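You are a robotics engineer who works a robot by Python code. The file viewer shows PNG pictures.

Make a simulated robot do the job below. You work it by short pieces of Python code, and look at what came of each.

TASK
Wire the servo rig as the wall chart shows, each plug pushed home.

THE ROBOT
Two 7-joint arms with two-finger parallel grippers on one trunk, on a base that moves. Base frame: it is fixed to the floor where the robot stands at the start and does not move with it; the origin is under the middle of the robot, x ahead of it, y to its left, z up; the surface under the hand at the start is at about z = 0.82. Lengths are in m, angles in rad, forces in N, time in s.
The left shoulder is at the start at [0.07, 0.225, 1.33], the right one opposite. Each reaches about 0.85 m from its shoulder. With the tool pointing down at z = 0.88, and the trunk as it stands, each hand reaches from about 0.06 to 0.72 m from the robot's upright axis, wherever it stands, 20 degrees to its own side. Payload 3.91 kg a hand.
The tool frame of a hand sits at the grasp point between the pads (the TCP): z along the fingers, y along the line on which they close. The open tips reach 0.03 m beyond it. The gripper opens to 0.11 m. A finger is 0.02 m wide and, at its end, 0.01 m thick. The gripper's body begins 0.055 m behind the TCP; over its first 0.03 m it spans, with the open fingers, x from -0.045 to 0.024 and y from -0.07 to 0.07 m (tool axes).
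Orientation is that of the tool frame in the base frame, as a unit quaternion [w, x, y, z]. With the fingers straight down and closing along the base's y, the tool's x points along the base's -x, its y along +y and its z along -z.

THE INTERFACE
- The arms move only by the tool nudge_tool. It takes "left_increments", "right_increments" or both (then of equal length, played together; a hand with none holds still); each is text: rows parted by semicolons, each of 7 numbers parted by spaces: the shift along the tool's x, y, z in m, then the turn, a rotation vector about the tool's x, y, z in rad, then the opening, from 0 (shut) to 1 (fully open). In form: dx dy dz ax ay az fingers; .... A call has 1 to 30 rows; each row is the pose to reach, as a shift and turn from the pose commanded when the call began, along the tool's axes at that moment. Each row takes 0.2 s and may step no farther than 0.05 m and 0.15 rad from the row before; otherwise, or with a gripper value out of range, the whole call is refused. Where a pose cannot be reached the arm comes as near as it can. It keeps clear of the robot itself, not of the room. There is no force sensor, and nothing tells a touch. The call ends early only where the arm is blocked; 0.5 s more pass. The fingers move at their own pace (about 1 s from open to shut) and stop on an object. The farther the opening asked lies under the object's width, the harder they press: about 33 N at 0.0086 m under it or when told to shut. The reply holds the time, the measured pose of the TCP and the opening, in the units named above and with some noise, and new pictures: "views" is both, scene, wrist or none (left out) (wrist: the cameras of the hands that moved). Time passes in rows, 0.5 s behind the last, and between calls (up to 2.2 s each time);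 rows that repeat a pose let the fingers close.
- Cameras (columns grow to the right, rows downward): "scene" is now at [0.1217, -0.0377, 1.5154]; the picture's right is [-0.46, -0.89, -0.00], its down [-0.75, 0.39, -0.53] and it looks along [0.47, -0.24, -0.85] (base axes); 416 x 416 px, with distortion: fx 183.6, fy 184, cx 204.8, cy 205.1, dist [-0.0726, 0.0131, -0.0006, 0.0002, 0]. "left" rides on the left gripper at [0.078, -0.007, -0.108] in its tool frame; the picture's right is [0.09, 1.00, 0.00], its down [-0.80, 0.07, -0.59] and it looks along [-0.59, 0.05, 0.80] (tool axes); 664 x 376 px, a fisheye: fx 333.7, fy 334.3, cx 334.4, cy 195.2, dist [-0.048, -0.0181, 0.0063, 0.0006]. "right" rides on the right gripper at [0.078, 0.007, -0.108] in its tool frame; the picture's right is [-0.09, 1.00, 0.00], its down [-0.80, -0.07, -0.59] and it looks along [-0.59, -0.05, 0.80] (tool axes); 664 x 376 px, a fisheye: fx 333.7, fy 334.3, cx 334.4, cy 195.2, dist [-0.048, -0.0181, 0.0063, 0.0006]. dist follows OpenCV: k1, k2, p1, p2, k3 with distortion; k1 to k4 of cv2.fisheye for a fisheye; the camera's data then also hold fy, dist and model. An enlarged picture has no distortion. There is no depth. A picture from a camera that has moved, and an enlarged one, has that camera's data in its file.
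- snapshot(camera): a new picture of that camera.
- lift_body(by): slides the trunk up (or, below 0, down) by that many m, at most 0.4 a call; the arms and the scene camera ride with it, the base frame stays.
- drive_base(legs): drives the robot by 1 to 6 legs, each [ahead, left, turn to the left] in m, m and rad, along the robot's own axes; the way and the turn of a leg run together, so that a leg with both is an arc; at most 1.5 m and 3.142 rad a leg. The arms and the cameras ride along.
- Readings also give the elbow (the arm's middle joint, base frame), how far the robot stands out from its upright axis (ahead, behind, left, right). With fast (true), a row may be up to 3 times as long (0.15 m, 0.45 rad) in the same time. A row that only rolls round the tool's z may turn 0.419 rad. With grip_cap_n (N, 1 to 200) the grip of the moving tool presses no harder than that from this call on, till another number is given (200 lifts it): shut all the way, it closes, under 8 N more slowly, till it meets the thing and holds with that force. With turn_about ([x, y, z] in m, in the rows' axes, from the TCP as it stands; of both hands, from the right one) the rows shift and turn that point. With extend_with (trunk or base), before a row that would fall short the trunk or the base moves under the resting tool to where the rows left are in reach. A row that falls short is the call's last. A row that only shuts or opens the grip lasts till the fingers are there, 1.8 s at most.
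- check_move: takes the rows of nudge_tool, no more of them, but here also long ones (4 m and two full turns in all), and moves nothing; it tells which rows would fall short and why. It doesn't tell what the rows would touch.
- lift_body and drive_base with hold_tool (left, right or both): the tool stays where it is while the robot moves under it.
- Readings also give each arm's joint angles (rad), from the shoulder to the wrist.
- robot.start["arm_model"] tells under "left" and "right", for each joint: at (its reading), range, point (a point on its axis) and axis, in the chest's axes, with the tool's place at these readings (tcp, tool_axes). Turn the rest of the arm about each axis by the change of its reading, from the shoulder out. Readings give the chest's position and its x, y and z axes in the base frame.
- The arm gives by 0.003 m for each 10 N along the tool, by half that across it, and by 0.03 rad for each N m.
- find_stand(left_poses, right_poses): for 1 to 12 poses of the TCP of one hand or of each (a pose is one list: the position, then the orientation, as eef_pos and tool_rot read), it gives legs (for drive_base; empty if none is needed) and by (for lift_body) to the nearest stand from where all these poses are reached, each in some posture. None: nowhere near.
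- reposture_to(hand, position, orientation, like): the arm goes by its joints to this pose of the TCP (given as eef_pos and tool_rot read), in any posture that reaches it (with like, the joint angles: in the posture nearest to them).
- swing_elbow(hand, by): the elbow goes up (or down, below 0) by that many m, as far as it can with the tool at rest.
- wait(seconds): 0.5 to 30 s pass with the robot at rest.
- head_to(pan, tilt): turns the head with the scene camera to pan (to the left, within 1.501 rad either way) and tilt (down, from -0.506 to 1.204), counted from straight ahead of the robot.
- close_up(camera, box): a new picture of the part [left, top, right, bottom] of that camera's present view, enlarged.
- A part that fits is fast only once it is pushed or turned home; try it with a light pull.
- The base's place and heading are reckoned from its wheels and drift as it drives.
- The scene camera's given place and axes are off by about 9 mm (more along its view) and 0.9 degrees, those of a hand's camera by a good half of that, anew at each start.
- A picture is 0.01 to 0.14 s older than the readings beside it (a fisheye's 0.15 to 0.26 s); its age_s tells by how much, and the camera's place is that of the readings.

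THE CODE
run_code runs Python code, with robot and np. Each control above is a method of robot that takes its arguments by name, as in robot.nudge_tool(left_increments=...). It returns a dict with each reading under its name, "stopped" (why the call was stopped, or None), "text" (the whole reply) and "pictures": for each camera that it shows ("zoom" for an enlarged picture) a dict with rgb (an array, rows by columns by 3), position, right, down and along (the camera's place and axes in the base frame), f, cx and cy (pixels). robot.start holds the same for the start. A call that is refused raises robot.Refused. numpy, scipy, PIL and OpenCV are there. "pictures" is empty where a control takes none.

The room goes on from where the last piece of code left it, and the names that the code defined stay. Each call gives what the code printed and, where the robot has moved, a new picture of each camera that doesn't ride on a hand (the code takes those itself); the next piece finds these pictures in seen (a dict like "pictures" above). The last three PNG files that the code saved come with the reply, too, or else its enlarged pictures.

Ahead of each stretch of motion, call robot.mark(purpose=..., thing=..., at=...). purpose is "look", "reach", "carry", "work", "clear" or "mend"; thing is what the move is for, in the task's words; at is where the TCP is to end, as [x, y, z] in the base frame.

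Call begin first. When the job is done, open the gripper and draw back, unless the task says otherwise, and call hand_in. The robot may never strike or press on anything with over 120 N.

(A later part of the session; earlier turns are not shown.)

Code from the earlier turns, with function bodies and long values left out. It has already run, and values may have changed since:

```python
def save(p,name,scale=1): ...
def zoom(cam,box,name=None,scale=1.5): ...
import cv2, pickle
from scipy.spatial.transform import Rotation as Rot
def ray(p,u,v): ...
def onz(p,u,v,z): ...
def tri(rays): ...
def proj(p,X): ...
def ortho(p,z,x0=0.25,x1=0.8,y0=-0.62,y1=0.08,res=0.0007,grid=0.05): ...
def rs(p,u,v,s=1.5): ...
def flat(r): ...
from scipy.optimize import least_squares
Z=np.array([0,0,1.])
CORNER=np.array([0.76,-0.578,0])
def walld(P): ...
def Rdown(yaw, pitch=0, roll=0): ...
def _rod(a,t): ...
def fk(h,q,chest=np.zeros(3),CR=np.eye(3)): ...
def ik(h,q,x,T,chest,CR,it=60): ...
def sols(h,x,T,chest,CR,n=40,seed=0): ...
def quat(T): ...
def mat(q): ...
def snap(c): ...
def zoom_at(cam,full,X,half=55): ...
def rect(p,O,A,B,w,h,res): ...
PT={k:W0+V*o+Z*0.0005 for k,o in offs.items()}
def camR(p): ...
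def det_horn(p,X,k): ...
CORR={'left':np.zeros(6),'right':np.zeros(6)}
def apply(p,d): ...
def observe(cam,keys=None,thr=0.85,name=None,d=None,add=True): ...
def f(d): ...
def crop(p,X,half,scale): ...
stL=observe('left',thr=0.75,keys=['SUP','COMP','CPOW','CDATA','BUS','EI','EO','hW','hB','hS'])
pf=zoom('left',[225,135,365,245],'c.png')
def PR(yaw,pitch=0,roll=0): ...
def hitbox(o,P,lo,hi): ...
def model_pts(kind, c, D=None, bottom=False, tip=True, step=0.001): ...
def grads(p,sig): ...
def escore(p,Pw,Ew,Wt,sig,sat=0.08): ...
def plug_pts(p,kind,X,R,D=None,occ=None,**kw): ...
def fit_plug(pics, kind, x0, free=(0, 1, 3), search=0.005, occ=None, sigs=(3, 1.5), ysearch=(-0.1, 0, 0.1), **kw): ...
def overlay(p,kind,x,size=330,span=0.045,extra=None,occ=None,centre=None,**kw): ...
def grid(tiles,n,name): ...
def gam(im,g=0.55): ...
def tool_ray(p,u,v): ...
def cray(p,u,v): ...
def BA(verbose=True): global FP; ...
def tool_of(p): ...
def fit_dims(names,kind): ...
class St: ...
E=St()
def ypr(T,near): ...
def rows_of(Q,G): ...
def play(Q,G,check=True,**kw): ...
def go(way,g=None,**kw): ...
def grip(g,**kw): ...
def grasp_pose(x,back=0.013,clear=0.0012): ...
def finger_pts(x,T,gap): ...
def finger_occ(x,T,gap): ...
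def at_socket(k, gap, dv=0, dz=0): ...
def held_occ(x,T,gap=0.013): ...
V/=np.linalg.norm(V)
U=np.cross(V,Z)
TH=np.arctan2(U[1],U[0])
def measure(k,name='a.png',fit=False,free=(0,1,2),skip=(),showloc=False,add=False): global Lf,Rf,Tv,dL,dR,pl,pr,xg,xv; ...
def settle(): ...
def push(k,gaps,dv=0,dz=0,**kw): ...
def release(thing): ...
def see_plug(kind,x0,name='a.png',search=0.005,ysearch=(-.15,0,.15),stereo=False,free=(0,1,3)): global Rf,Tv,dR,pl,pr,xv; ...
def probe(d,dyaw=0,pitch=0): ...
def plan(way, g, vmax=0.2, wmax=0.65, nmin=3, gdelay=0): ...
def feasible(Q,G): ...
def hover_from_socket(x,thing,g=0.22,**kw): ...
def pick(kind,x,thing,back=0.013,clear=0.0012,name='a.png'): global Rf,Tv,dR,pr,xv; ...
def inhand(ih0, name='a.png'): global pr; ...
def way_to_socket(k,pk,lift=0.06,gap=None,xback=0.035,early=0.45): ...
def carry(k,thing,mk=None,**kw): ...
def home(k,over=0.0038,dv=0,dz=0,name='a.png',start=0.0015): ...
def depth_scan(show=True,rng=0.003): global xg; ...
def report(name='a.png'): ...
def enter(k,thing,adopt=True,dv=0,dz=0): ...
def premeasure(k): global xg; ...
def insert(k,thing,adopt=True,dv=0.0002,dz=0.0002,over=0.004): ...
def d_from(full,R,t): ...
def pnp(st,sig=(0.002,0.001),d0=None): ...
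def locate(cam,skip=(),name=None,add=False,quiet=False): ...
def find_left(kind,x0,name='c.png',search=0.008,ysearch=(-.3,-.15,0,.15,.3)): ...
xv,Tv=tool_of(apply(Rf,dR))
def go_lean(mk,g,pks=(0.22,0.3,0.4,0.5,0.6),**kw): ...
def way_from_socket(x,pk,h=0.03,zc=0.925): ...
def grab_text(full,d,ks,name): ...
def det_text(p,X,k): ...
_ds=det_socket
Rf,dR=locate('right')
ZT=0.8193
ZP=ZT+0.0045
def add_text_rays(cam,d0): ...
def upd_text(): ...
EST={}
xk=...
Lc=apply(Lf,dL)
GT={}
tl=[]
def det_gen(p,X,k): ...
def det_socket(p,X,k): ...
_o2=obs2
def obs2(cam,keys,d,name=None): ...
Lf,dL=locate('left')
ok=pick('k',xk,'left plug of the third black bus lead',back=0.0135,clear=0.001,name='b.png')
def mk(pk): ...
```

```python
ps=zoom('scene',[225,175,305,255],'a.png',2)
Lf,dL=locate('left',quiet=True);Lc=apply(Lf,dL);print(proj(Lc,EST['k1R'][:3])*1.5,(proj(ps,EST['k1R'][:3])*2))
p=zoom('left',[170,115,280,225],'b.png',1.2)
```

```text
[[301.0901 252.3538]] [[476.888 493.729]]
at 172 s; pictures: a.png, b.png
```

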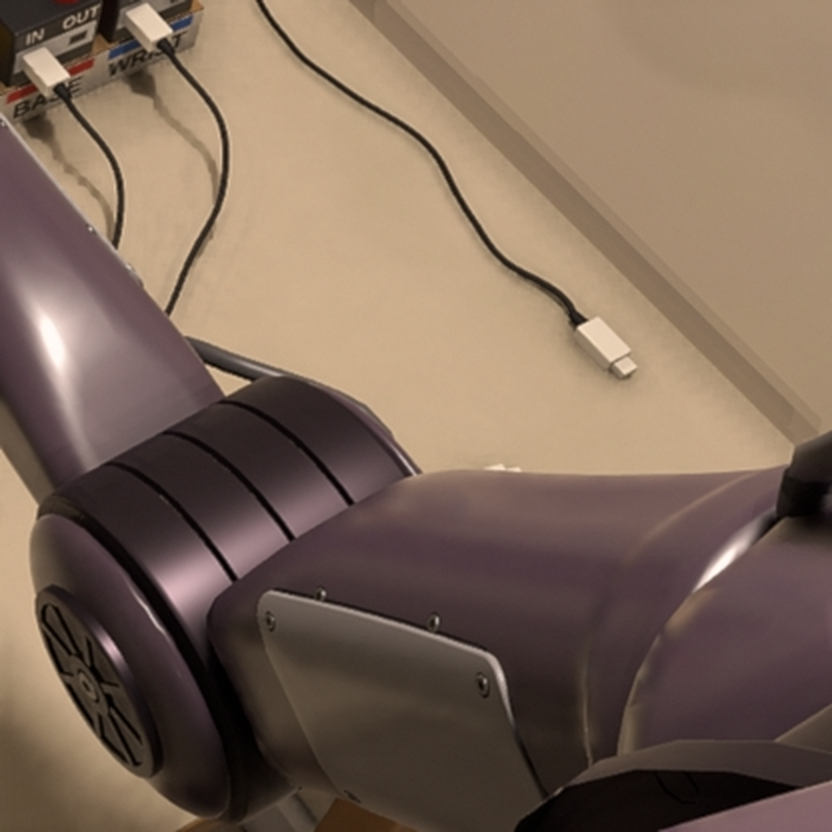

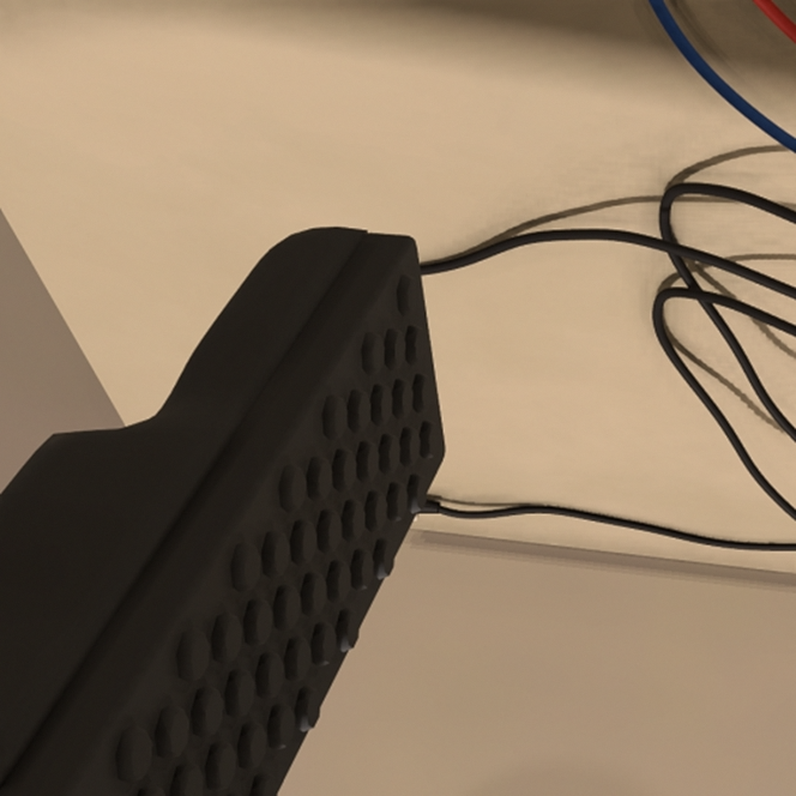

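```python
off=np.array([620,357])/2-proj(ps,EST['k4N'][:3])[0];print(off,onz(ps,*(np.array([508,482])/2-off),ZP))
xk=np.r_[0.329,-0.394,ZP,-1.8,0,0]
def release(thing,g=0.148):
    robot.mark(purpose='clear',thing=thing,at=(E.x+Z*0.03-U*0.004).round(4).tolist());grip(g)
release('bus plug in ELBOW IN')
robot.mark(purpose='reach',thing='right plug of the third black bus lead',at=grasp_pose(xk)[0].round(4).tolist())
if go_lean(lambda p:way_from_socket(xk,p,h=0.04,zc=0.93),0.22,vmax=0.17,gdelay=4):
    Rf=snap('right');save(Rf,'b.png',1.5)
```

```text
[ 13.4805 -12.6602] [ 0.3209 -0.3933  0.8238]
gap 0.0157 None
lean 0.28
t 178.6 aim [ 0.332  -0.3813  0.8905] read [0.3312, -0.3805, 0.89] gap 0.0238 q [-0.099, -0.024, 0.803, 1.857, 0.311, -1.773, 0.695] elbow [0.0952, -0.1097, 1.0315] stopped None
at 179 s; pictures: scene, b.png
```

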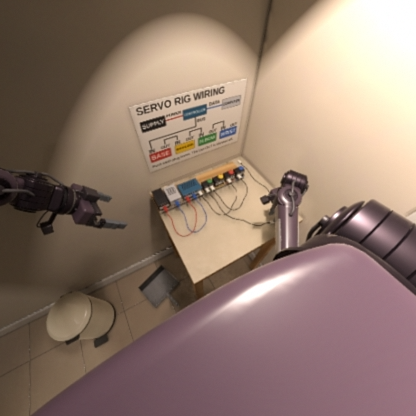

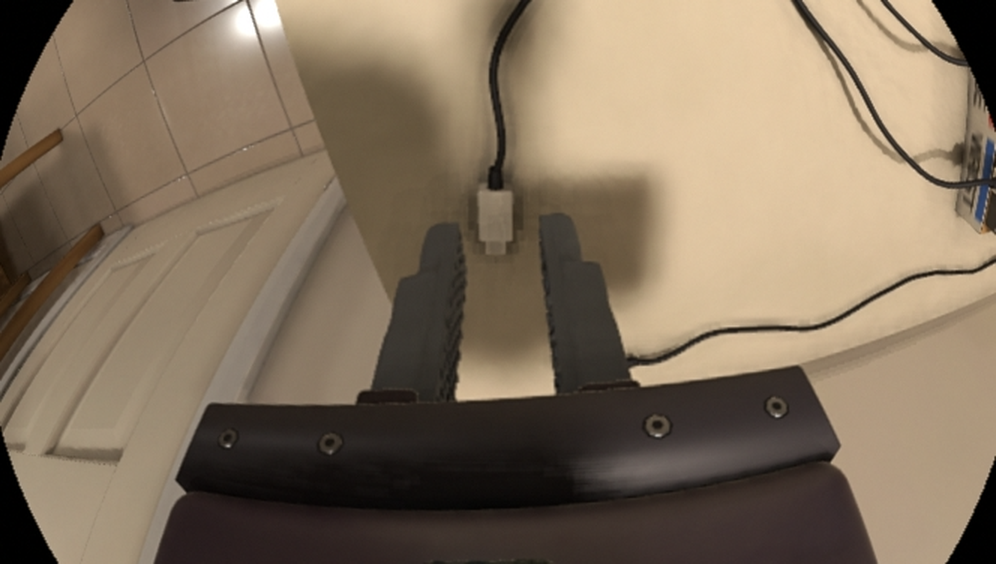

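```python
xk=see_plug('k',np.r_[0.326,-0.399,ZP,-1.82,0,0],name='d.png',search=0.007)
ok=pick('k',xk,'right plug of the third black bus lead',back=0.0135,clear=0.001,name='b.png')
def mk(pk):
    P,o=at_socket('SO',0.0115,dv=0.001);x0=E.x.copy()
    return [(x0+Z*0.014,(E.yaw,-0.1*pk,0)),(np.array([0.39,-0.375,0.915]),(-1.25,-pk,0)),(np.array([0.49,-0.345,0.935]),(-0.5,-pk,0)),(P-U*0.014+Z*0.03,(TH-0.05,-0.7*pk,0)),(P-U*0.004+Z*0.013,(TH,-0.25*pk,0)),(P,o)]
if ok and carry('SO','bus plug to SHOULDER OUT',mk=mk):
    premeasure('SO');save(Lf,'c.png',1.5)
```

```text
right e [0. 0. 0. 0. 0. 0.] None
tool-aim [ 0.1  0.5 -1.7] 
flat [ 0.3246 -0.3963  0.8238 -1.8962  0.      0.    ] 0.68 
free [ 0.3245 -0.3964  0.8237 -1.8956 -0.0197 -0.0139] 0.69
t 180.2 aim [ 0.3289 -0.3836  0.8503] read [0.3268, -0.3834, 0.8511] gap 0.0238 q [-0.086, -0.051, 0.82, 1.759, 0.346, -1.669, 0.73] elbow [0.1002, -0.1049, 1.0295] stopped None
gap 0.0119 None
in hand [-13.3    0.06  26.4 ] 0.66
lean 0.28
t 186.2 aim [ 0.5812 -0.3175  0.8918] read [0.5801, -0.3198, 0.8937] gap 0.012 q [0.422, 0.185, 0.4, 1.211, -0.059, -1.667, -0.291] elbow [0.2492, -0.1687, 1.0686] stopped None
right e [-0.4  2.   1.   0.7  0.8 -0.6] {'BO': 0.02, 'tCOMP': 0.06, 'tCPOW': 0.02, 'tCDATA': 0.06, 'tBUS': 0.03, 'tEI': 0.07, 'tSO': 0.07, 'tBO': 0.04, 'tWI': 0.06, 'tEO': 0.05}
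left e [ 0.1  0.1  0.2  0.1 -0.   0.1] {'hW': 0.18, 'hS': 0.04, 'hE': 0.14, 'gA': 0.01, 'gB': 0.11, 'gC': 0.07, 'gD': 0.1, 'gE': 0.03, 'gF': 0.13, 'gG': 0.07, 'gH': 0.09, 'gI': 0.07}
tool-aim(UVZ mm) [ 0.19 -1.48  1.03] ypr-TH [ 0.0004  0.0026 -0.0022] | in hand [-13.3    0.06  26.4 ] pitch 0.0 score 0 | nose-socket [-4.38 -0.53  0.98] face gap 11.38
scan [0.2  0.19 0.18 0.17 0.15 0.14 0.13 0.13 0.14 0.16 0.17 0.2  0.25 0.33 0.43 0.51 0.56 0.58 0.56 0.5  0.43] best 2.1 0.58
SO in hand [-14.65  -0.15  28.07] nose-socket [-3.03 -0.74 -0.7 ]
at 187 s; pictures: scene, b.png, a.png, c.png
```

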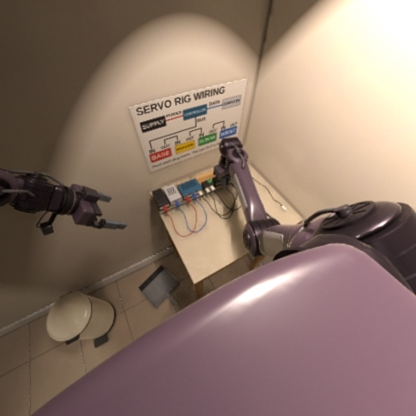

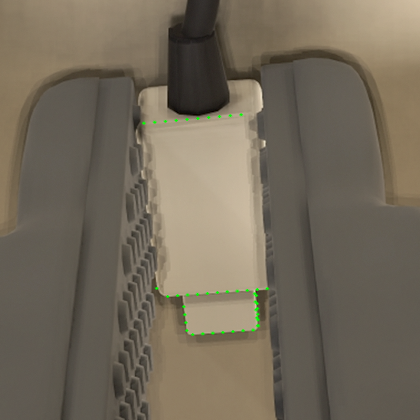

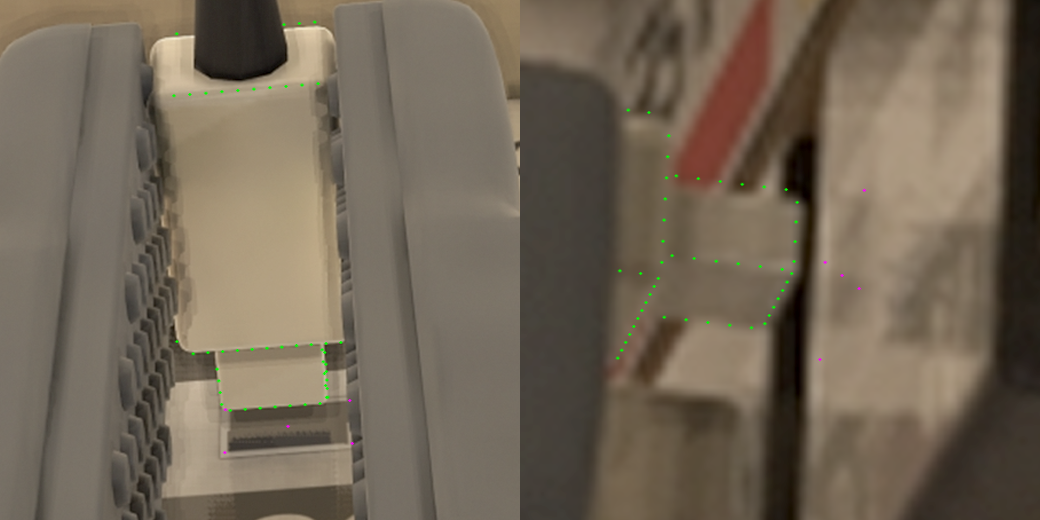

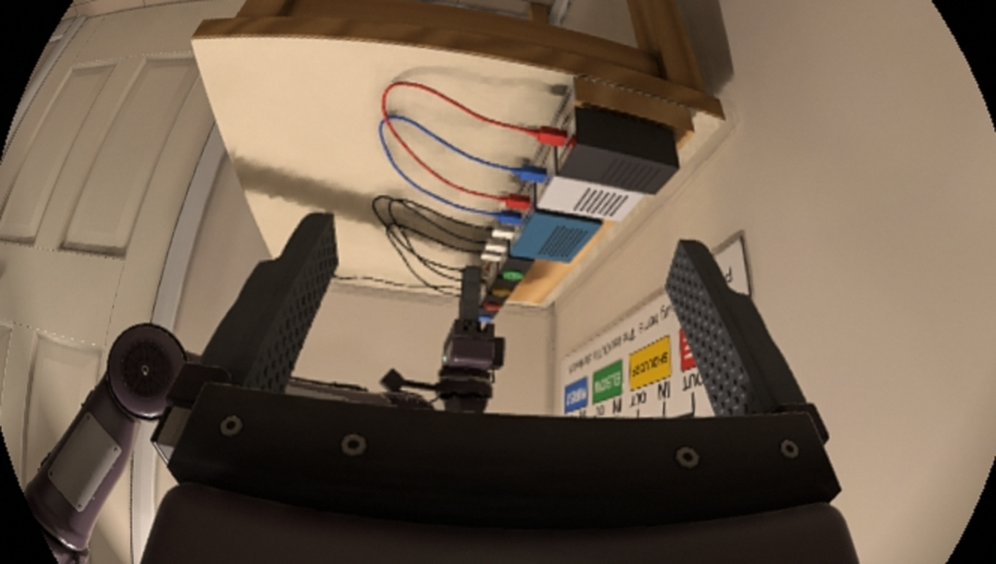

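```python
print(insert('SO','push the bus plug home in SHOULDER OUT',dv=0.0001,dz=-0.0001,over=0.0043))
save(Rf,'c.png',1.5)
```

```text
t 188.3 aim [ 0.5894 -0.319   0.8933] read [0.5855, -0.3184, 0.8939] gap 0.0119 q [0.447, 0.19, 0.393, 1.176, -0.056, -1.66, -0.288] elbow [0.2556, -0.1713, 1.0731] stopped None
tool-aim(UVZ mm) [-3.17  0.42 -0.05] ypr-TH [-0.0011  0.0055  0.0028] | in hand [-14.65  -0.15  28.07] pitch 0.0 score 0 | nose-socket [ 1.87  0.58 -0.27] face gap 5.13
t 190.4 aim [ 0.5899 -0.3188  0.8931] read [0.5903, -0.3189, 0.8935] gap 0.0119 q [0.445, 0.188, 0.394, 1.183, -0.058, -1.649, -0.286] elbow [0.2549, -0.1716, 1.0736] stopped None
tool-aim(UVZ mm) [ 1.11 -0.17 -0.16] ypr-TH [-0.0006 -0.0107  0.0011] | in hand [-14.65  -0.15  28.07] pitch 0.0 score 0 | nose-socket [ 7.11  0.2  -0.25] face gap -0.11
True
at 191 s; pictures: scene, b.png, a.png, c.png
```

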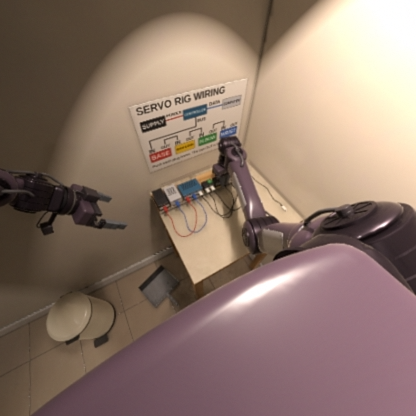

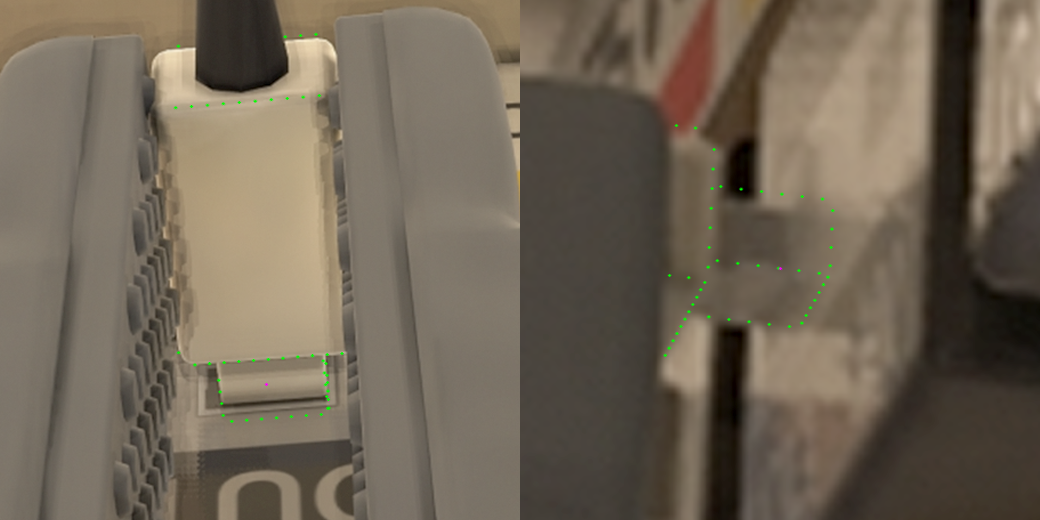

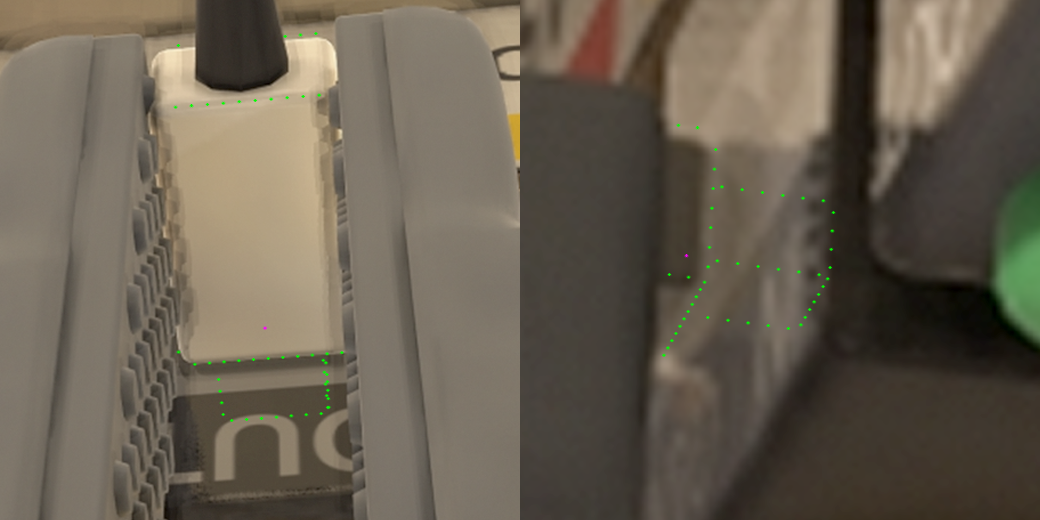

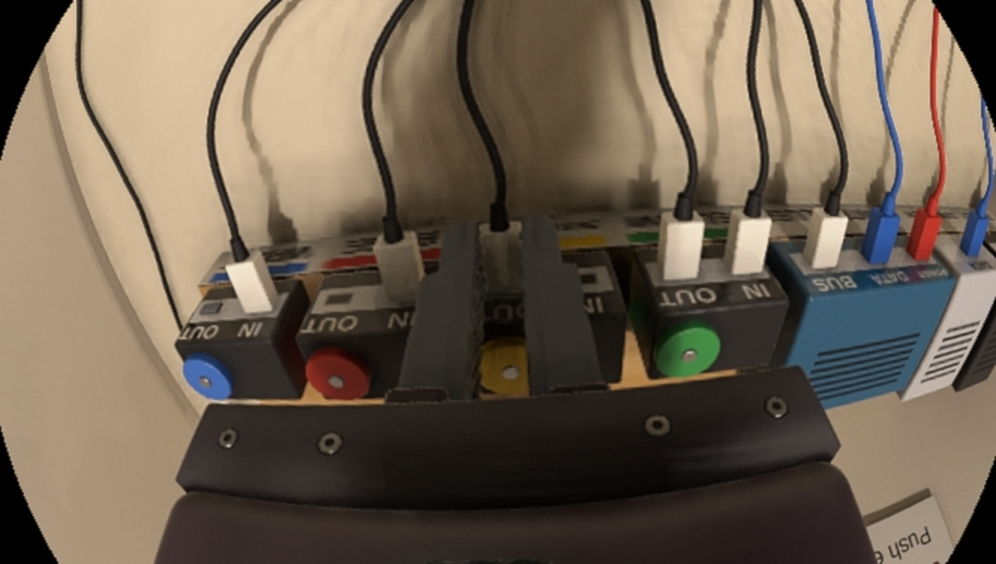

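```python
q=apply(pf,CORR['left']+stL['e']);xh,Th=np.array([0.5468,-0.0949,0.9598]),Rdown(TH+np.pi/2)
for n,(u,v),xp in [('body L',(105,930),-0.015),('body R',(843,900),-0.015),('rail L',(130,780),-0.02),('rail R',(851,780),-0.02),('block L',(45,720),-0.01),('block R',(925,730),-0.01),('tipoutL',(150,240),-0.01),('tipoutR',(903,340),-0.01)]:
    o_,d_=rs(q,u,v);o_=Th.T@(o_-xh);d_=Th.T@d_;print(n,o_+d_*(xp-o_[0])/d_[0])
ps=zoom('scene',[225,175,305,255],'a.png',2)
ch=np.array(E.rd['chest position']);CR=np.array(E.rd['chest axes']).T
xN=EST['k4N'].copy();xN[3]+=2*np.pi
for roll in [0.17,-0.17]: print(roll,Rdown(xN[3],0,roll)[:,2])
for dyaw in [0,-0.15]:
  for pitch in [0,-0.15,0.15]:
    T=Rdown(xN[3]+dyaw,pitch,0.17);tip=xN[:3]-PR(xN[3])@[0.0135,0,0];tip[2]=ZT+0.003;x=tip-T[:,2]*0.03
    S=[s for s in sols('right',x,T,ch,CR,60) if s[0][6]<0 and s[0][5]<-0.9 and s[0][4]<0.3]
    for q_,P in sorted(S,key=lambda s:-s[0][4])[:3]: print(dyaw,pitch,np.round(q_,2),'elbow',np.round(P[3],2),'wall e %.3f w5 %.3f w6 %.3f'%(walld(P[3]),walld(P[4]),walld(P[5])))
```

```text
body L [-0.015   0.0558 -0.0944]
body R [-0.015  -0.0572 -0.0802]
rail L [-0.02    0.055  -0.0726]
rail R [-0.02   -0.0566 -0.0616]
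block L [-0.01    0.0697 -0.062 ]
block R [-0.01   -0.0717 -0.049 ]
tipoutL [-0.01    0.0653  0.0222]
tipoutR [-0.01   -0.0661  0.023 ]
0.17 [-0.0134 -0.1687 -0.9856]
-0.17 [ 0.0134  0.1687 -0.9856]
0 0 [-0.03  0.31  0.95  1.4  -1.02 -1.46 -3.  ] elbow [ 0.12 -0.21  1.05] wall e 0.304 w5 0.084 w6 0.094
0 0 [ 2.97  2.49 -2.5   1.3  -1.37 -1.08 -2.33] elbow [ 0.09 -0.3   1.1 ] wall e 0.218 w5 0.053 w6 0.094
0 -0.15 [ 0.05  0.37  0.87  1.3  -0.99 -1.6  -2.99] elbow [ 0.14 -0.23  1.06] wall e 0.292 w5 0.082 w6 0.095
0 0.15 [-0.1   0.27  1.    1.48 -1.02 -1.29 -3.  ] elbow [ 0.1  -0.2   1.04] wall e 0.314 w5 0.087 w6 0.094
0 0.15 [-0.21  0.43  0.86  1.44 -1.18 -1.12 -2.67] elbow [ 0.07 -0.25  1.07] wall e 0.268 w5 0.068 w6 0.094
0 0.15 [ 2.82  2.57 -2.41  1.44 -1.19 -0.96 -2.47] elbow [ 0.05 -0.28  1.09] wall e 0.231 w5 0.063 w6 0.094
-0.15 0 [-0.01  0.28  0.94  1.42 -0.86 -1.51 -3.  ] elbow [ 0.12 -0.21  1.05] wall e 0.313 w5 0.095 w6 0.094
-0.15 0 [-0.02  0.38  0.91  1.34 -1.18 -1.44 -2.65] elbow [ 0.12 -0.23  1.06] wall e 0.285 w5 0.070 w6 0.094
-0.15 -0.15 [ 0.06  0.35  0.87  1.3  -0.84 -1.64 -3.  ] elbow [ 0.14 -0.22  1.05] wall e 0.298 w5 0.088 w6 0.089
-0.15 0.15 [-0.09  0.23  1.    1.51 -0.88 -1.34 -2.99] elbow [ 0.1  -0.19  1.04] wall e 0.326 w5 0.101 w6 0.098
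-0.15 0.15 [-0.11  0.28  0.97  1.49 -0.99 -1.31 -2.85] elbow [ 0.09 -0.2   1.05] wall e 0.311 w5 0.091 w6 0.098
-0.15 0.15 [-0.23  0.46  0.82  1.44 -1.17 -1.13 -2.47] elbow [ 0.07 -0.25  1.07] wall e 0.261 w5 0.071 w6 0.098
at 191 s; pictures: a.png
```

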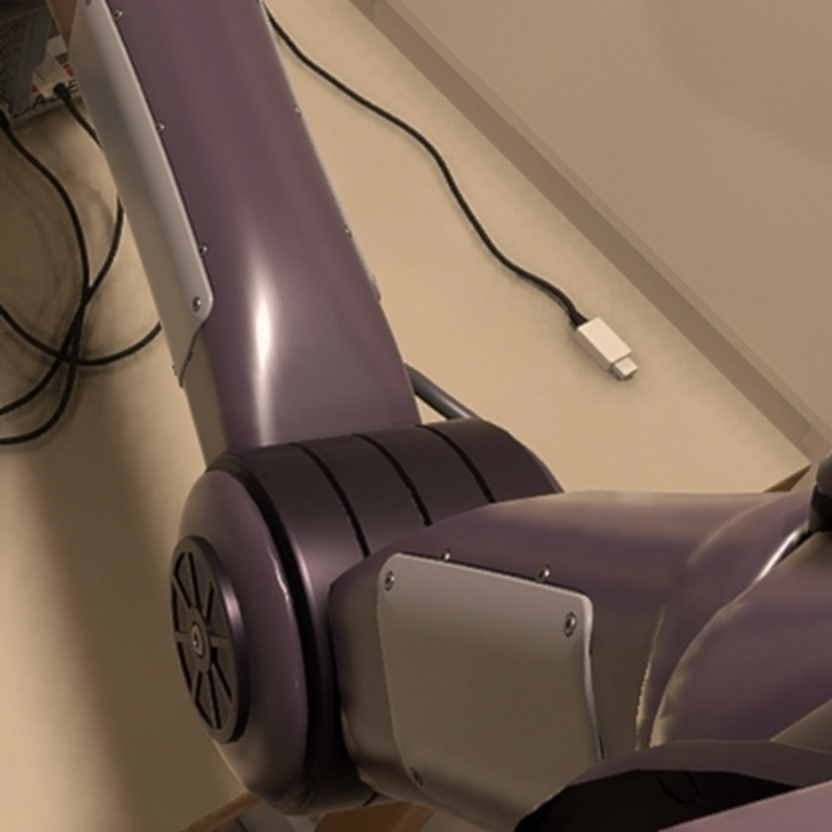

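```python
HP=np.array([[a,b,c] for a in(-0.024,0.024) for b in(-.057,.057) for c in(-0.055,-0.11)]+[[-0.045,b,c] for b in(-.03,.03) for c in(-0.055,-0.11)]+[[a,0.007+b,c] for a in(0.065,0.115) for b in(-.024,.024) for c in(-0.1,-0.15)])
def clear_q(q):
    x,T,P,A=fk('right',q,ch,CR);hp=HP@T.T+x
    w6=walld(P[5])-(0.06*abs(A[5]@V)+0.047*np.sqrt(1-(A[5]@V)**2));w5=walld(P[4])-(0.06*abs(A[4]@V)+0.047*np.sqrt(1-(A[4]@V)**2))
    return x,ypr(T,1.5),walld(hp).min(),w6,w5
GN=xN[:3]-PR(xN[3])@[0.0148,0,0]+V*0.03;GN[2]=ZT+0.001+0.03;print(GN,walld(GN))
yN=TH+np.pi
for nm,x,yaw in [('grasp',GN,yN),('hover',GN+V*0.035+Z*0.045,yN-0.12)]:
    best=None
    for q5 in np.linspace(-0.6,-1.2,7):
        q_,e,P=ik('right',np.array([-0.03,0.2,0.95,1.5,q5,-1.55,-2.97]),x,Rdown(yaw),ch,CR)
        print(nm,np.round(q_,2),round(e,4),np.round(clear_q(q_)[2:],3))
```

```text
[ 0.3552 -0.4539  0.8503] 0.08694475211117413
grasp [ 0.18  0.23  1.17  1.31 -1.24 -1.65 -3.  ] 0.0 [0.03  0.021 0.029]
grasp [ 0.18  0.23  1.17  1.31 -1.24 -1.65 -3.  ] 0.0001 [0.03  0.021 0.029]
grasp [ 0.18  0.23  1.17  1.31 -1.23 -1.65 -3.  ] 0.0 [0.03  0.021 0.029]
grasp [ 0.18  0.23  1.17  1.31 -1.23 -1.65 -3.  ] 0.0 [0.03  0.021 0.029]
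grasp [ 0.18  0.23  1.17  1.31 -1.23 -1.65 -3.  ] 0.0 [0.03  0.021 0.029]
grasp [ 0.18  0.23  1.17  1.31 -1.23 -1.65 -3.  ] 0.0 [0.03  0.021 0.029]
grasp [ 0.18  0.23  1.17  1.31 -1.23 -1.65 -3.  ] 0.0 [0.03  0.021 0.029]
hover [ 0.35  0.04  1.33  1.56 -1.27 -1.92 -3.  ] 0.0 [0.062 0.061 0.073]
hover [ 0.35  0.04  1.33  1.56 -1.27 -1.92 -3.  ] 0.0 [0.062 0.061 0.073]
hover [ 0.35  0.04  1.33  1.56 -1.27 -1.92 -3.  ] 0.0 [0.062 0.061 0.073]
hover [ 0.35  0.04  1.33  1.56 -1.27 -1.92 -3.  ] 0.0 [0.063 0.061 0.073]
hover [ 0.35  0.04  1.33  1.56 -1.27 -1.92 -3.  ] 0.0 [0.062 0.061 0.073]
hover [ 0.36  0.04  1.34  1.56 -1.28 -1.92 -3.  ] 0.0 [0.062 0.061 0.073]
hover [ 0.36  0.04  1.35  1.55 -1.3  -1.93 -2.98] 0.0 [0.062 0.06  0.071]
at 191 s; pictures: none, as the robot has not moved
```

```python
yN=TH+np.pi-0.15
PC=xN[:3]-PR(xN[3])@[0.0148,0,0]
GN=PC+Rdown(yN)[:,1]*(-0.03);GN[2]=ZT+0.001+0.03;print(GN,walld(GN),PC)
HN=GN+V*0.025+Z*0.04
def ik_fix(x,T,q0,fix):
    fr=[i for i in range(7) if i not in fix]
    def f(z):
        q=np.array(q0,float);q[fr]=z;p,R,_,_=fk('right',q,ch,CR);return np.r_[p-x,0.3*Rot.from_matrix(R@T.T).as_rotvec()]
    o=least_squares(f,np.array(q0)[fr]);q=np.array(q0,float);q[fr]=o.x;return q,np.linalg.norm(o.fun)
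for q7 in [-2.95,-2.85,-2.75]:
    for nm,x in [('grasp',GN),('hover',HN)]:
        q_,e=ik_fix(x,Rdown(yN),[0,0.3,0.9,1.4,-1.0,-1.5,q7],[6]);print(nm,np.round(q_,2),round(e,4),np.round(clear_q(q_)[2:],3))
qH,e=ik_fix(HN,Rdown(yN),[0,0.3,0.9,1.4,-1.0,-1.5,-2.88],[6])
W1=np.array([0.54,-0.33,0.945]);q1,e,_=ik('right',E.rd['right_joint angles'],W1,Rdown(TH+0.3,-0.28),ch,CR);print(q1)
for s in np.linspace(0,1,11):
    x,a,c1,c2,c3=clear_q(q1+(qH-q1)*s);print(round(s,1),np.round(x,3),np.round(a,2),np.round([c1,c2,c3],3))
```

```text
[ 0.3596 -0.4546  0.8503] 0.08660788444925534 [ 0.3525 -0.4838  0.8238]
grasp [ 0.17  0.22  1.15  1.33 -1.11 -1.64 -2.95] 0.0 [0.027 0.025 0.036]
hover [ 0.33  0.08  1.31  1.5  -1.26 -1.88 -2.95] 0.0 [0.052 0.05  0.061]
grasp [ 0.18  0.24  1.16  1.3  -1.22 -1.64 -2.85] 0.0 [0.027 0.021 0.028]
hover [ 0.4   0.09  1.37  1.46 -1.42 -1.94 -2.85] 0.0 [0.052 0.046 0.052]
grasp [ 0.19  0.27  1.16  1.27 -1.32 -1.64 -2.75] 0.0 [0.027 0.017 0.021]
hover [ 0.5   0.1   1.48  1.39 -1.62 -2.06 -2.75] 0.0 [0.052 0.042 0.042]
[ 0.3399 -0.0388  0.7641  1.6126 -0.2825 -1.6758 -0.6813]
0.0 [ 0.54  -0.33   0.945] [ 0.21 -0.28  0.  ] [0.157 0.138 0.191]
0.1 [ 0.525 -0.343  0.939] [ 0.49 -0.24 -0.06] [0.126 0.125 0.174]
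0.2 [ 0.509 -0.355  0.933] [ 0.76 -0.19 -0.1 ] [0.092 0.114 0.158]
0.3 [ 0.492 -0.366  0.927] [ 1.03 -0.14 -0.12] [0.065 0.103 0.142]
0.4 [ 0.475 -0.377  0.921] [ 1.29 -0.09 -0.13] [0.048 0.093 0.127]
0.5 [ 0.457 -0.388  0.916] [ 1.56 -0.05 -0.12] [0.036 0.084 0.113]
0.6 [ 0.438 -0.397  0.91 ] [ 1.83 -0.02 -0.1 ] [0.024 0.076 0.099]
0.7 [ 0.419 -0.406  0.905] [ 2.1   0.   -0.07] [0.022 0.07  0.087]
0.8 [ 0.4   -0.415  0.9  ] [ 2.36  0.01 -0.05] [0.029 0.063 0.075]
0.9 [ 0.381 -0.423  0.895] [ 2.63  0.01 -0.02] [0.043 0.054 0.064]
1.0 [ 0.362 -0.43   0.89 ] [ 2.9  0.  -0. ] [0.052 0.047 0.054]
at 191 s; pictures: none, as the robot has not moved
```

```python
HN=np.array([0.368,-0.392,0.885])
qH,e=ik_fix(HN,Rdown(yN),[0,0.2,0.9,1.5,-1.0,-1.7,-2.9],[6]);print(qH,e)
W1=np.array([0.5,-0.3,0.93]);y1=TH+0.8
mk=lambda p:[(E.x+Z*0.015-U*0.002,(E.yaw,-0.4*p,0)),(E.x-U*0.025+Z*0.04,(E.yaw+0.15,-p,0)),(W1,(y1,-p*0.6,0))]
q1,e,_=ik('right',E.rd['right_joint angles'],W1,Rdown(y1,-0.17),ch,CR)
cl=np.array([clear_q(q1+(qH-q1)*s)[2:] for s in np.linspace(0,1,21)]);print(q1,cl.min(0))
if cl.min()>0.05:
    release('bus plug in SHOULDER OUT')
    robot.mark(purpose='reach',thing='near plug of the fourth black bus lead',at=GN.round(4).tolist())
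    Q,Gs=plan(mk(0.3),0.727,vmax=0.17,gdelay=4)
    if play(Q,Gs):
        q1=np.array(E.rd['right_joint angles']);cl=np.array([clear_q(q1+(qH-q1)*s)[2:] for s in np.linspace(0,1,21)]);print(cl.min(0))
        if cl.min()>0.045:
            rd=robot.reposture_to(hand='right',position=HN.tolist(),orientation=quat(Rdown(yN)),like=qH.tolist());print(rd['text'])
            E.x=HN.copy();E.T=Rdown(yN);E.yaw=yN;settle();Rf=snap('right');save(Rf,'b.png',1.5);save(snap('left'),'c.png',1.5)
```

```text
[ 0.312  -0.0204  1.272   1.5909 -1.2735 -1.8861 -2.9   ] 2.290003211880179e-10
[ 0.3062 -0.1012  0.8091  1.6637 -0.4911 -1.8207 -1.0079] [0.0633 0.0857 0.0945]
gap 0.0159 None
t 194.2 aim [ 0.4959 -0.3035  0.9295] read [0.4955, -0.3039, 0.9284] gap 0.0799 q [0.298, -0.113, 0.829, 1.684, -0.457, -1.822, -1.063] elbow [0.215, -0.0852, 1.049] stopped None
[0.0618 0.0857 0.0945]
time: 196.9
left_eef_pos: [0.5676, 0.1436, 1.0707]
left_tool_rot: [0.206, 0.657, 0.699, -0.193]
left_finger_gap: 0.1103
left_joint angles: [1.477, 0.641, -1.541, 1.618, -1.047, 0.206, 1.073]
left_elbow: [0.3629, 0.5065, 1.3042]
right_eef_pos: [0.3679, -0.3937, 0.8844]
right_tool_rot: [-0.001, 0.993, -0.12, -0.001]
right_finger_gap: 0.0799
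right_joint angles: [0.318, -0.024, 1.283, 1.595, -1.279, -1.894, -2.904]
right_elbow: [0.2098, -0.1179, 1.0416]
trunk travel left (down, up): [-0.825, 0.115]
robot x, y, heading: [0.0418, 0.1207, 0.001]
stands out: [0.596, 0.265, 0.455, 0.571]
chest position: [0.0475, 0.1169, 1.3289]
chest axes: [[1.0, -0.001, -0.0038], [0.001, 1.0, 0.0008], [0.0038, -0.0008, 1.0]]
head pan, tilt: [-0.599, 0.949]
at 197 s; pictures: scene, b.png, c.png
```

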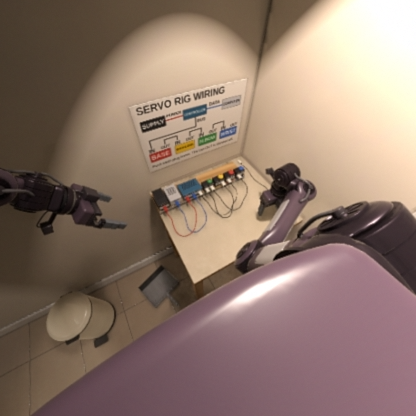

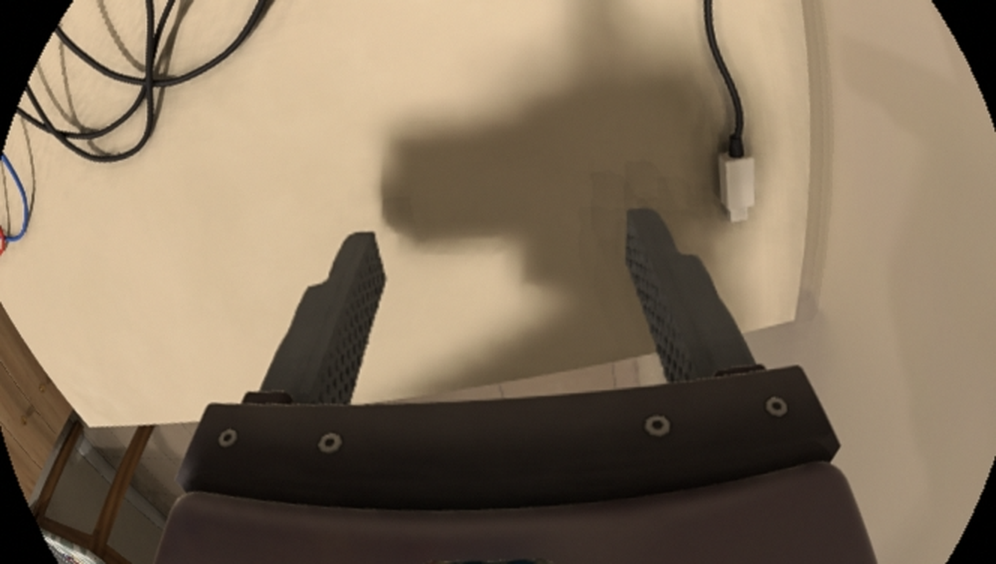

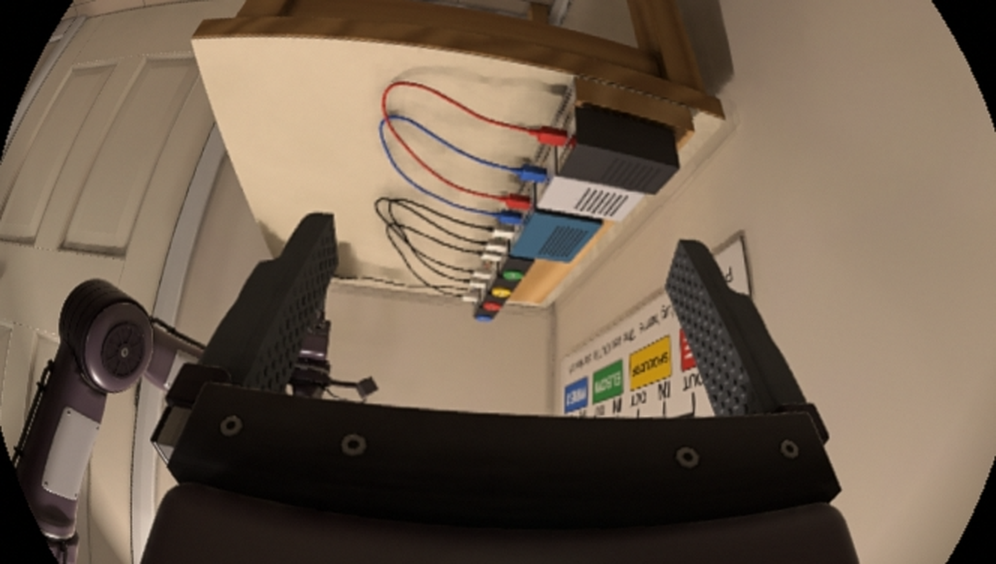

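```python
xk=see_plug('k',xN,search=0.005,ysearch=(-.1,0,.1))
Rc=apply(Rf,dR)
for u,v in [(795,320),(807,170),(802,20)]: X=onz(Rc,u/1.5,v/1.5,ZT);print('table edge',X,'wall dist',round(walld(X),4))
print('plug wall',walld(xk[:3]))
E.x,E.T=xv,Tv
PC=xk[:3]-PR(xk[3])@[0.0148,0,0]
yG=yN
GN=PC+Rdown(yG)[:,1]*(-0.028);GN[2]=ZT+0.0012+0.03;print(GN,walld(GN))
way=[(GN+Z*0.022+V*0.004,(yG,0,0)),(GN+Z*0.008,(yG,0,0)),(GN,(yG,0,0))]
Q,Gs=plan(way,0.727,vmax=0.07);print(feasible(Q,Gs))
q_=np.array(E.rd['right_joint angles'])
for q in Q:
    q_,e,_=ik('right',q_,q[:3],Rdown(*q[3:]),ch,CR);print(np.round(q_,2),np.round(clear_q(q_)[2:],3))
Tg=Rdown(yG);print('plug corners in tool y',[round(float((xk[:3]+PR(xk[3])@[a,b,0]-GN)@Tg[:,1]),4) for a in(0,-0.022) for b in(-.0065,.0065)])
```

```text
right e [0. 0. 0. 0. 0. 0.] None
tool-aim [-0.4  0.9 -0.4] 
flat [ 0.3385 -0.4822  0.8238  3.0676  0.      0.    ] 0.43 
free [ 0.3369 -0.4831  0.8215  3.0476 -0.0257  0.055 ] 0.46
table edge [ 0.2569 -0.515   0.8193] wall dist 0.0172
table edge [ 0.3431 -0.5207  0.8193] wall dist 0.0193
table edge [ 0.4092 -0.5272  0.8193] wall dist 0.0188
plug wall 0.05724238555699038
[ 0.3599 -0.4561  0.8505] 0.08517467009025424
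(True, 'every row is in reach')
[ 0.32  0.01  1.28  1.56 -1.28 -1.89 -2.91] [0.08  0.076 0.085]
[ 0.31  0.06  1.29  1.51 -1.27 -1.87 -2.91] [0.063 0.059 0.069]
[ 0.3   0.11  1.28  1.46 -1.27 -1.84 -2.91] [0.049 0.046 0.055]
[ 0.29  0.15  1.27  1.42 -1.27 -1.81 -2.91] [0.039 0.035 0.044]
[ 0.27  0.18  1.25  1.38 -1.26 -1.78 -2.9 ] [0.031 0.027 0.036]
[ 0.24  0.21  1.22  1.34 -1.25 -1.73 -2.88] [0.026 0.021 0.03 ]
[ 0.2   0.24  1.17  1.31 -1.24 -1.67 -2.85] [0.025 0.019 0.027]
[ 0.18  0.25  1.15  1.29 -1.23 -1.64 -2.84] [0.025 0.019 0.027]
plug corners in tool y [0.024, 0.0369, 0.0204, 0.0332]
at 197 s; pictures: scene, a.png
```

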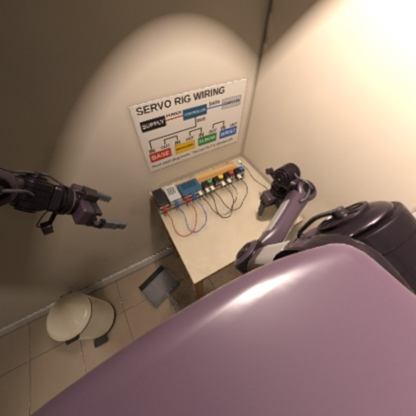

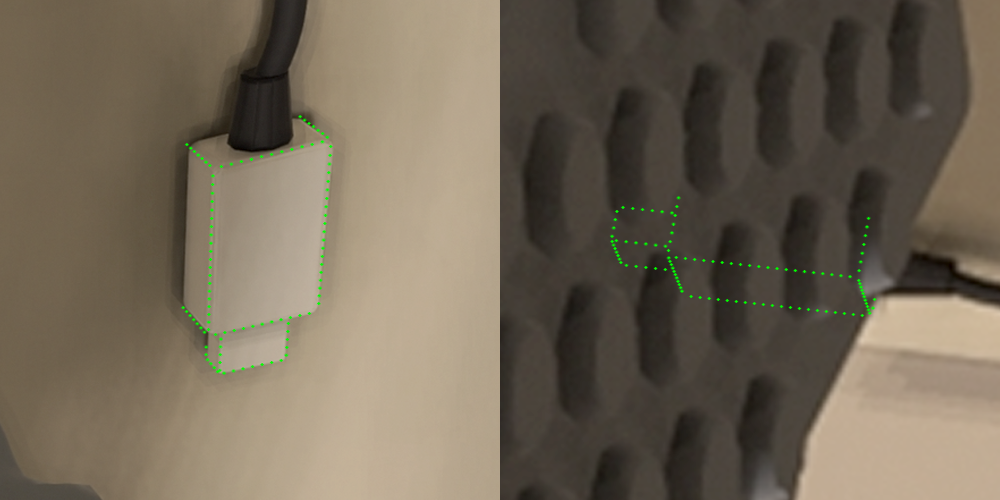

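```python
robot.mark(purpose='reach',thing='near plug of the fourth black bus lead',at=GN.round(4).tolist())
if go(way,0.755,vmax=0.07):
    settle();print(E.rd['stands out'],'y min',0.1207-E.rd['stands out'][3],np.round(clear_q(np.array(E.rd['right_joint angles']))[2:],3))
    xk=see_plug('k',xk,search=0.003,ysearch=(0,));save(Rf,'b.png',1.5)
    print('front in tool',Tv.T@(xk[:3]-xv),'tool',xv)
```

```text
t 199.9 aim [ 0.3599 -0.4561  0.8505] read [0.3611, -0.4587, 0.8508] gap 0.0829 q [0.183, 0.248, 1.161, 1.3, -1.225, -1.641, -2.848] elbow [0.1687, -0.1966, 1.0461] stopped None
[0.596, 0.265, 0.454, 0.637] y min -0.5163 [0.024 0.018 0.026]
right e [0. 0. 0. 0. 0. 0.] None
tool-aim [ 1.  -0.9 -0.2] 
flat [ 0.3388 -0.4823  0.8238  3.055   0.      0.    ] 0.69 
free [ 0.3394 -0.4823  0.8245  3.0544 -0.0073  0.0117] 0.7
front in tool [-0.0154  0.03    0.0264] tool [ 0.3609 -0.457   0.8503]
at 200 s; pictures: scene, a.png, b.png
```

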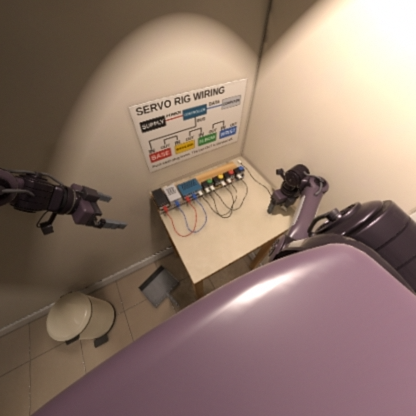

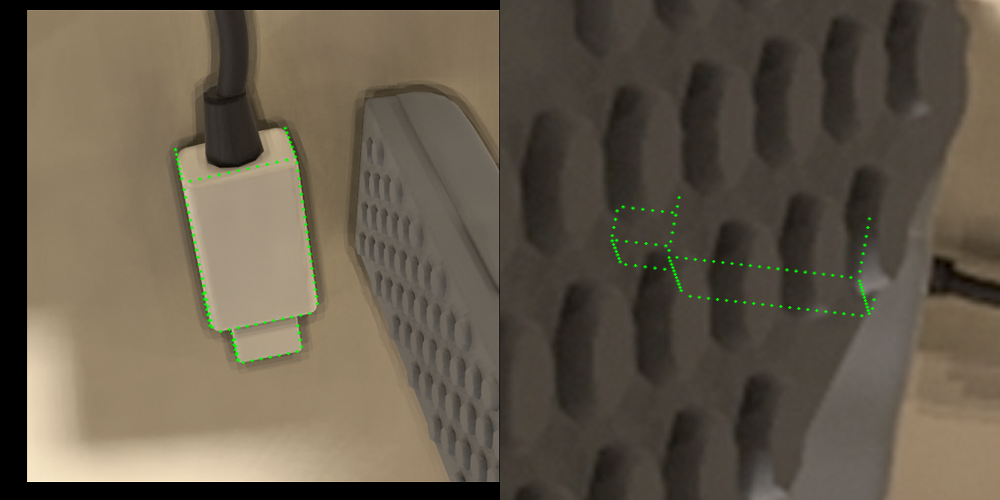

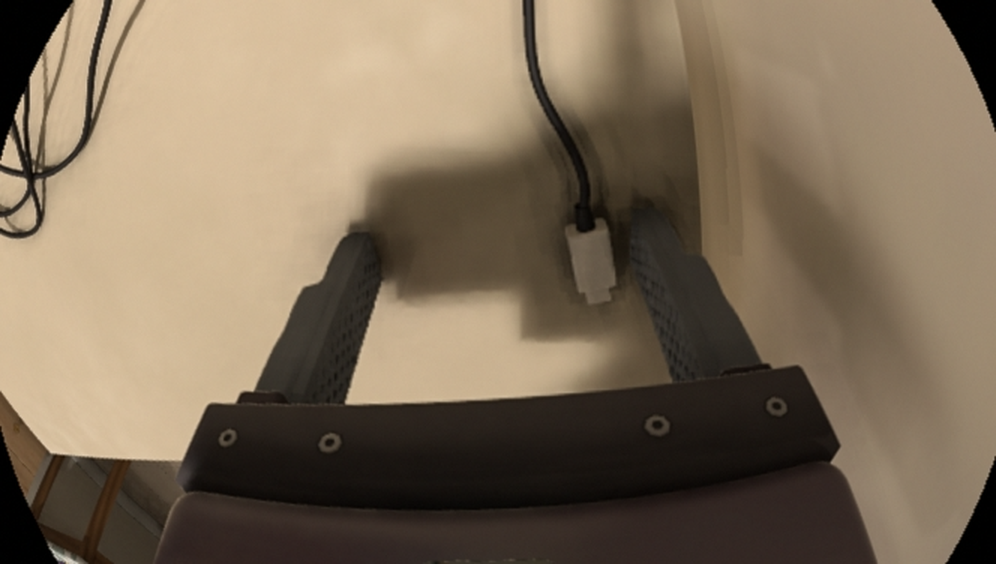

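```python
E.x,E.T=xv,Tv
rd=robot.nudge_tool(right_increments='; '.join('0 0 0 0 0 0 %.3f'%g for g in [0.62,0.48,0.34,0.2,0]));E.rd=rd;E.g=0;print(rd['right_finger_gap'],rd['stopped'])
if rd['right_finger_gap']>0.0125: grip(0)
settle();E.kind='k';E.pitch=0
print(inhand(np.array([-0.0148,0,0.0268]),name='a.png'),E.rd['right_finger_gap']);save(snap('right'),'b.png',1.5)
```

```text
0.0118 None
in hand [-13.22   0.4   26.81] 0.23
True 0.0118
at 203 s; pictures: scene, a.png, b.png
```

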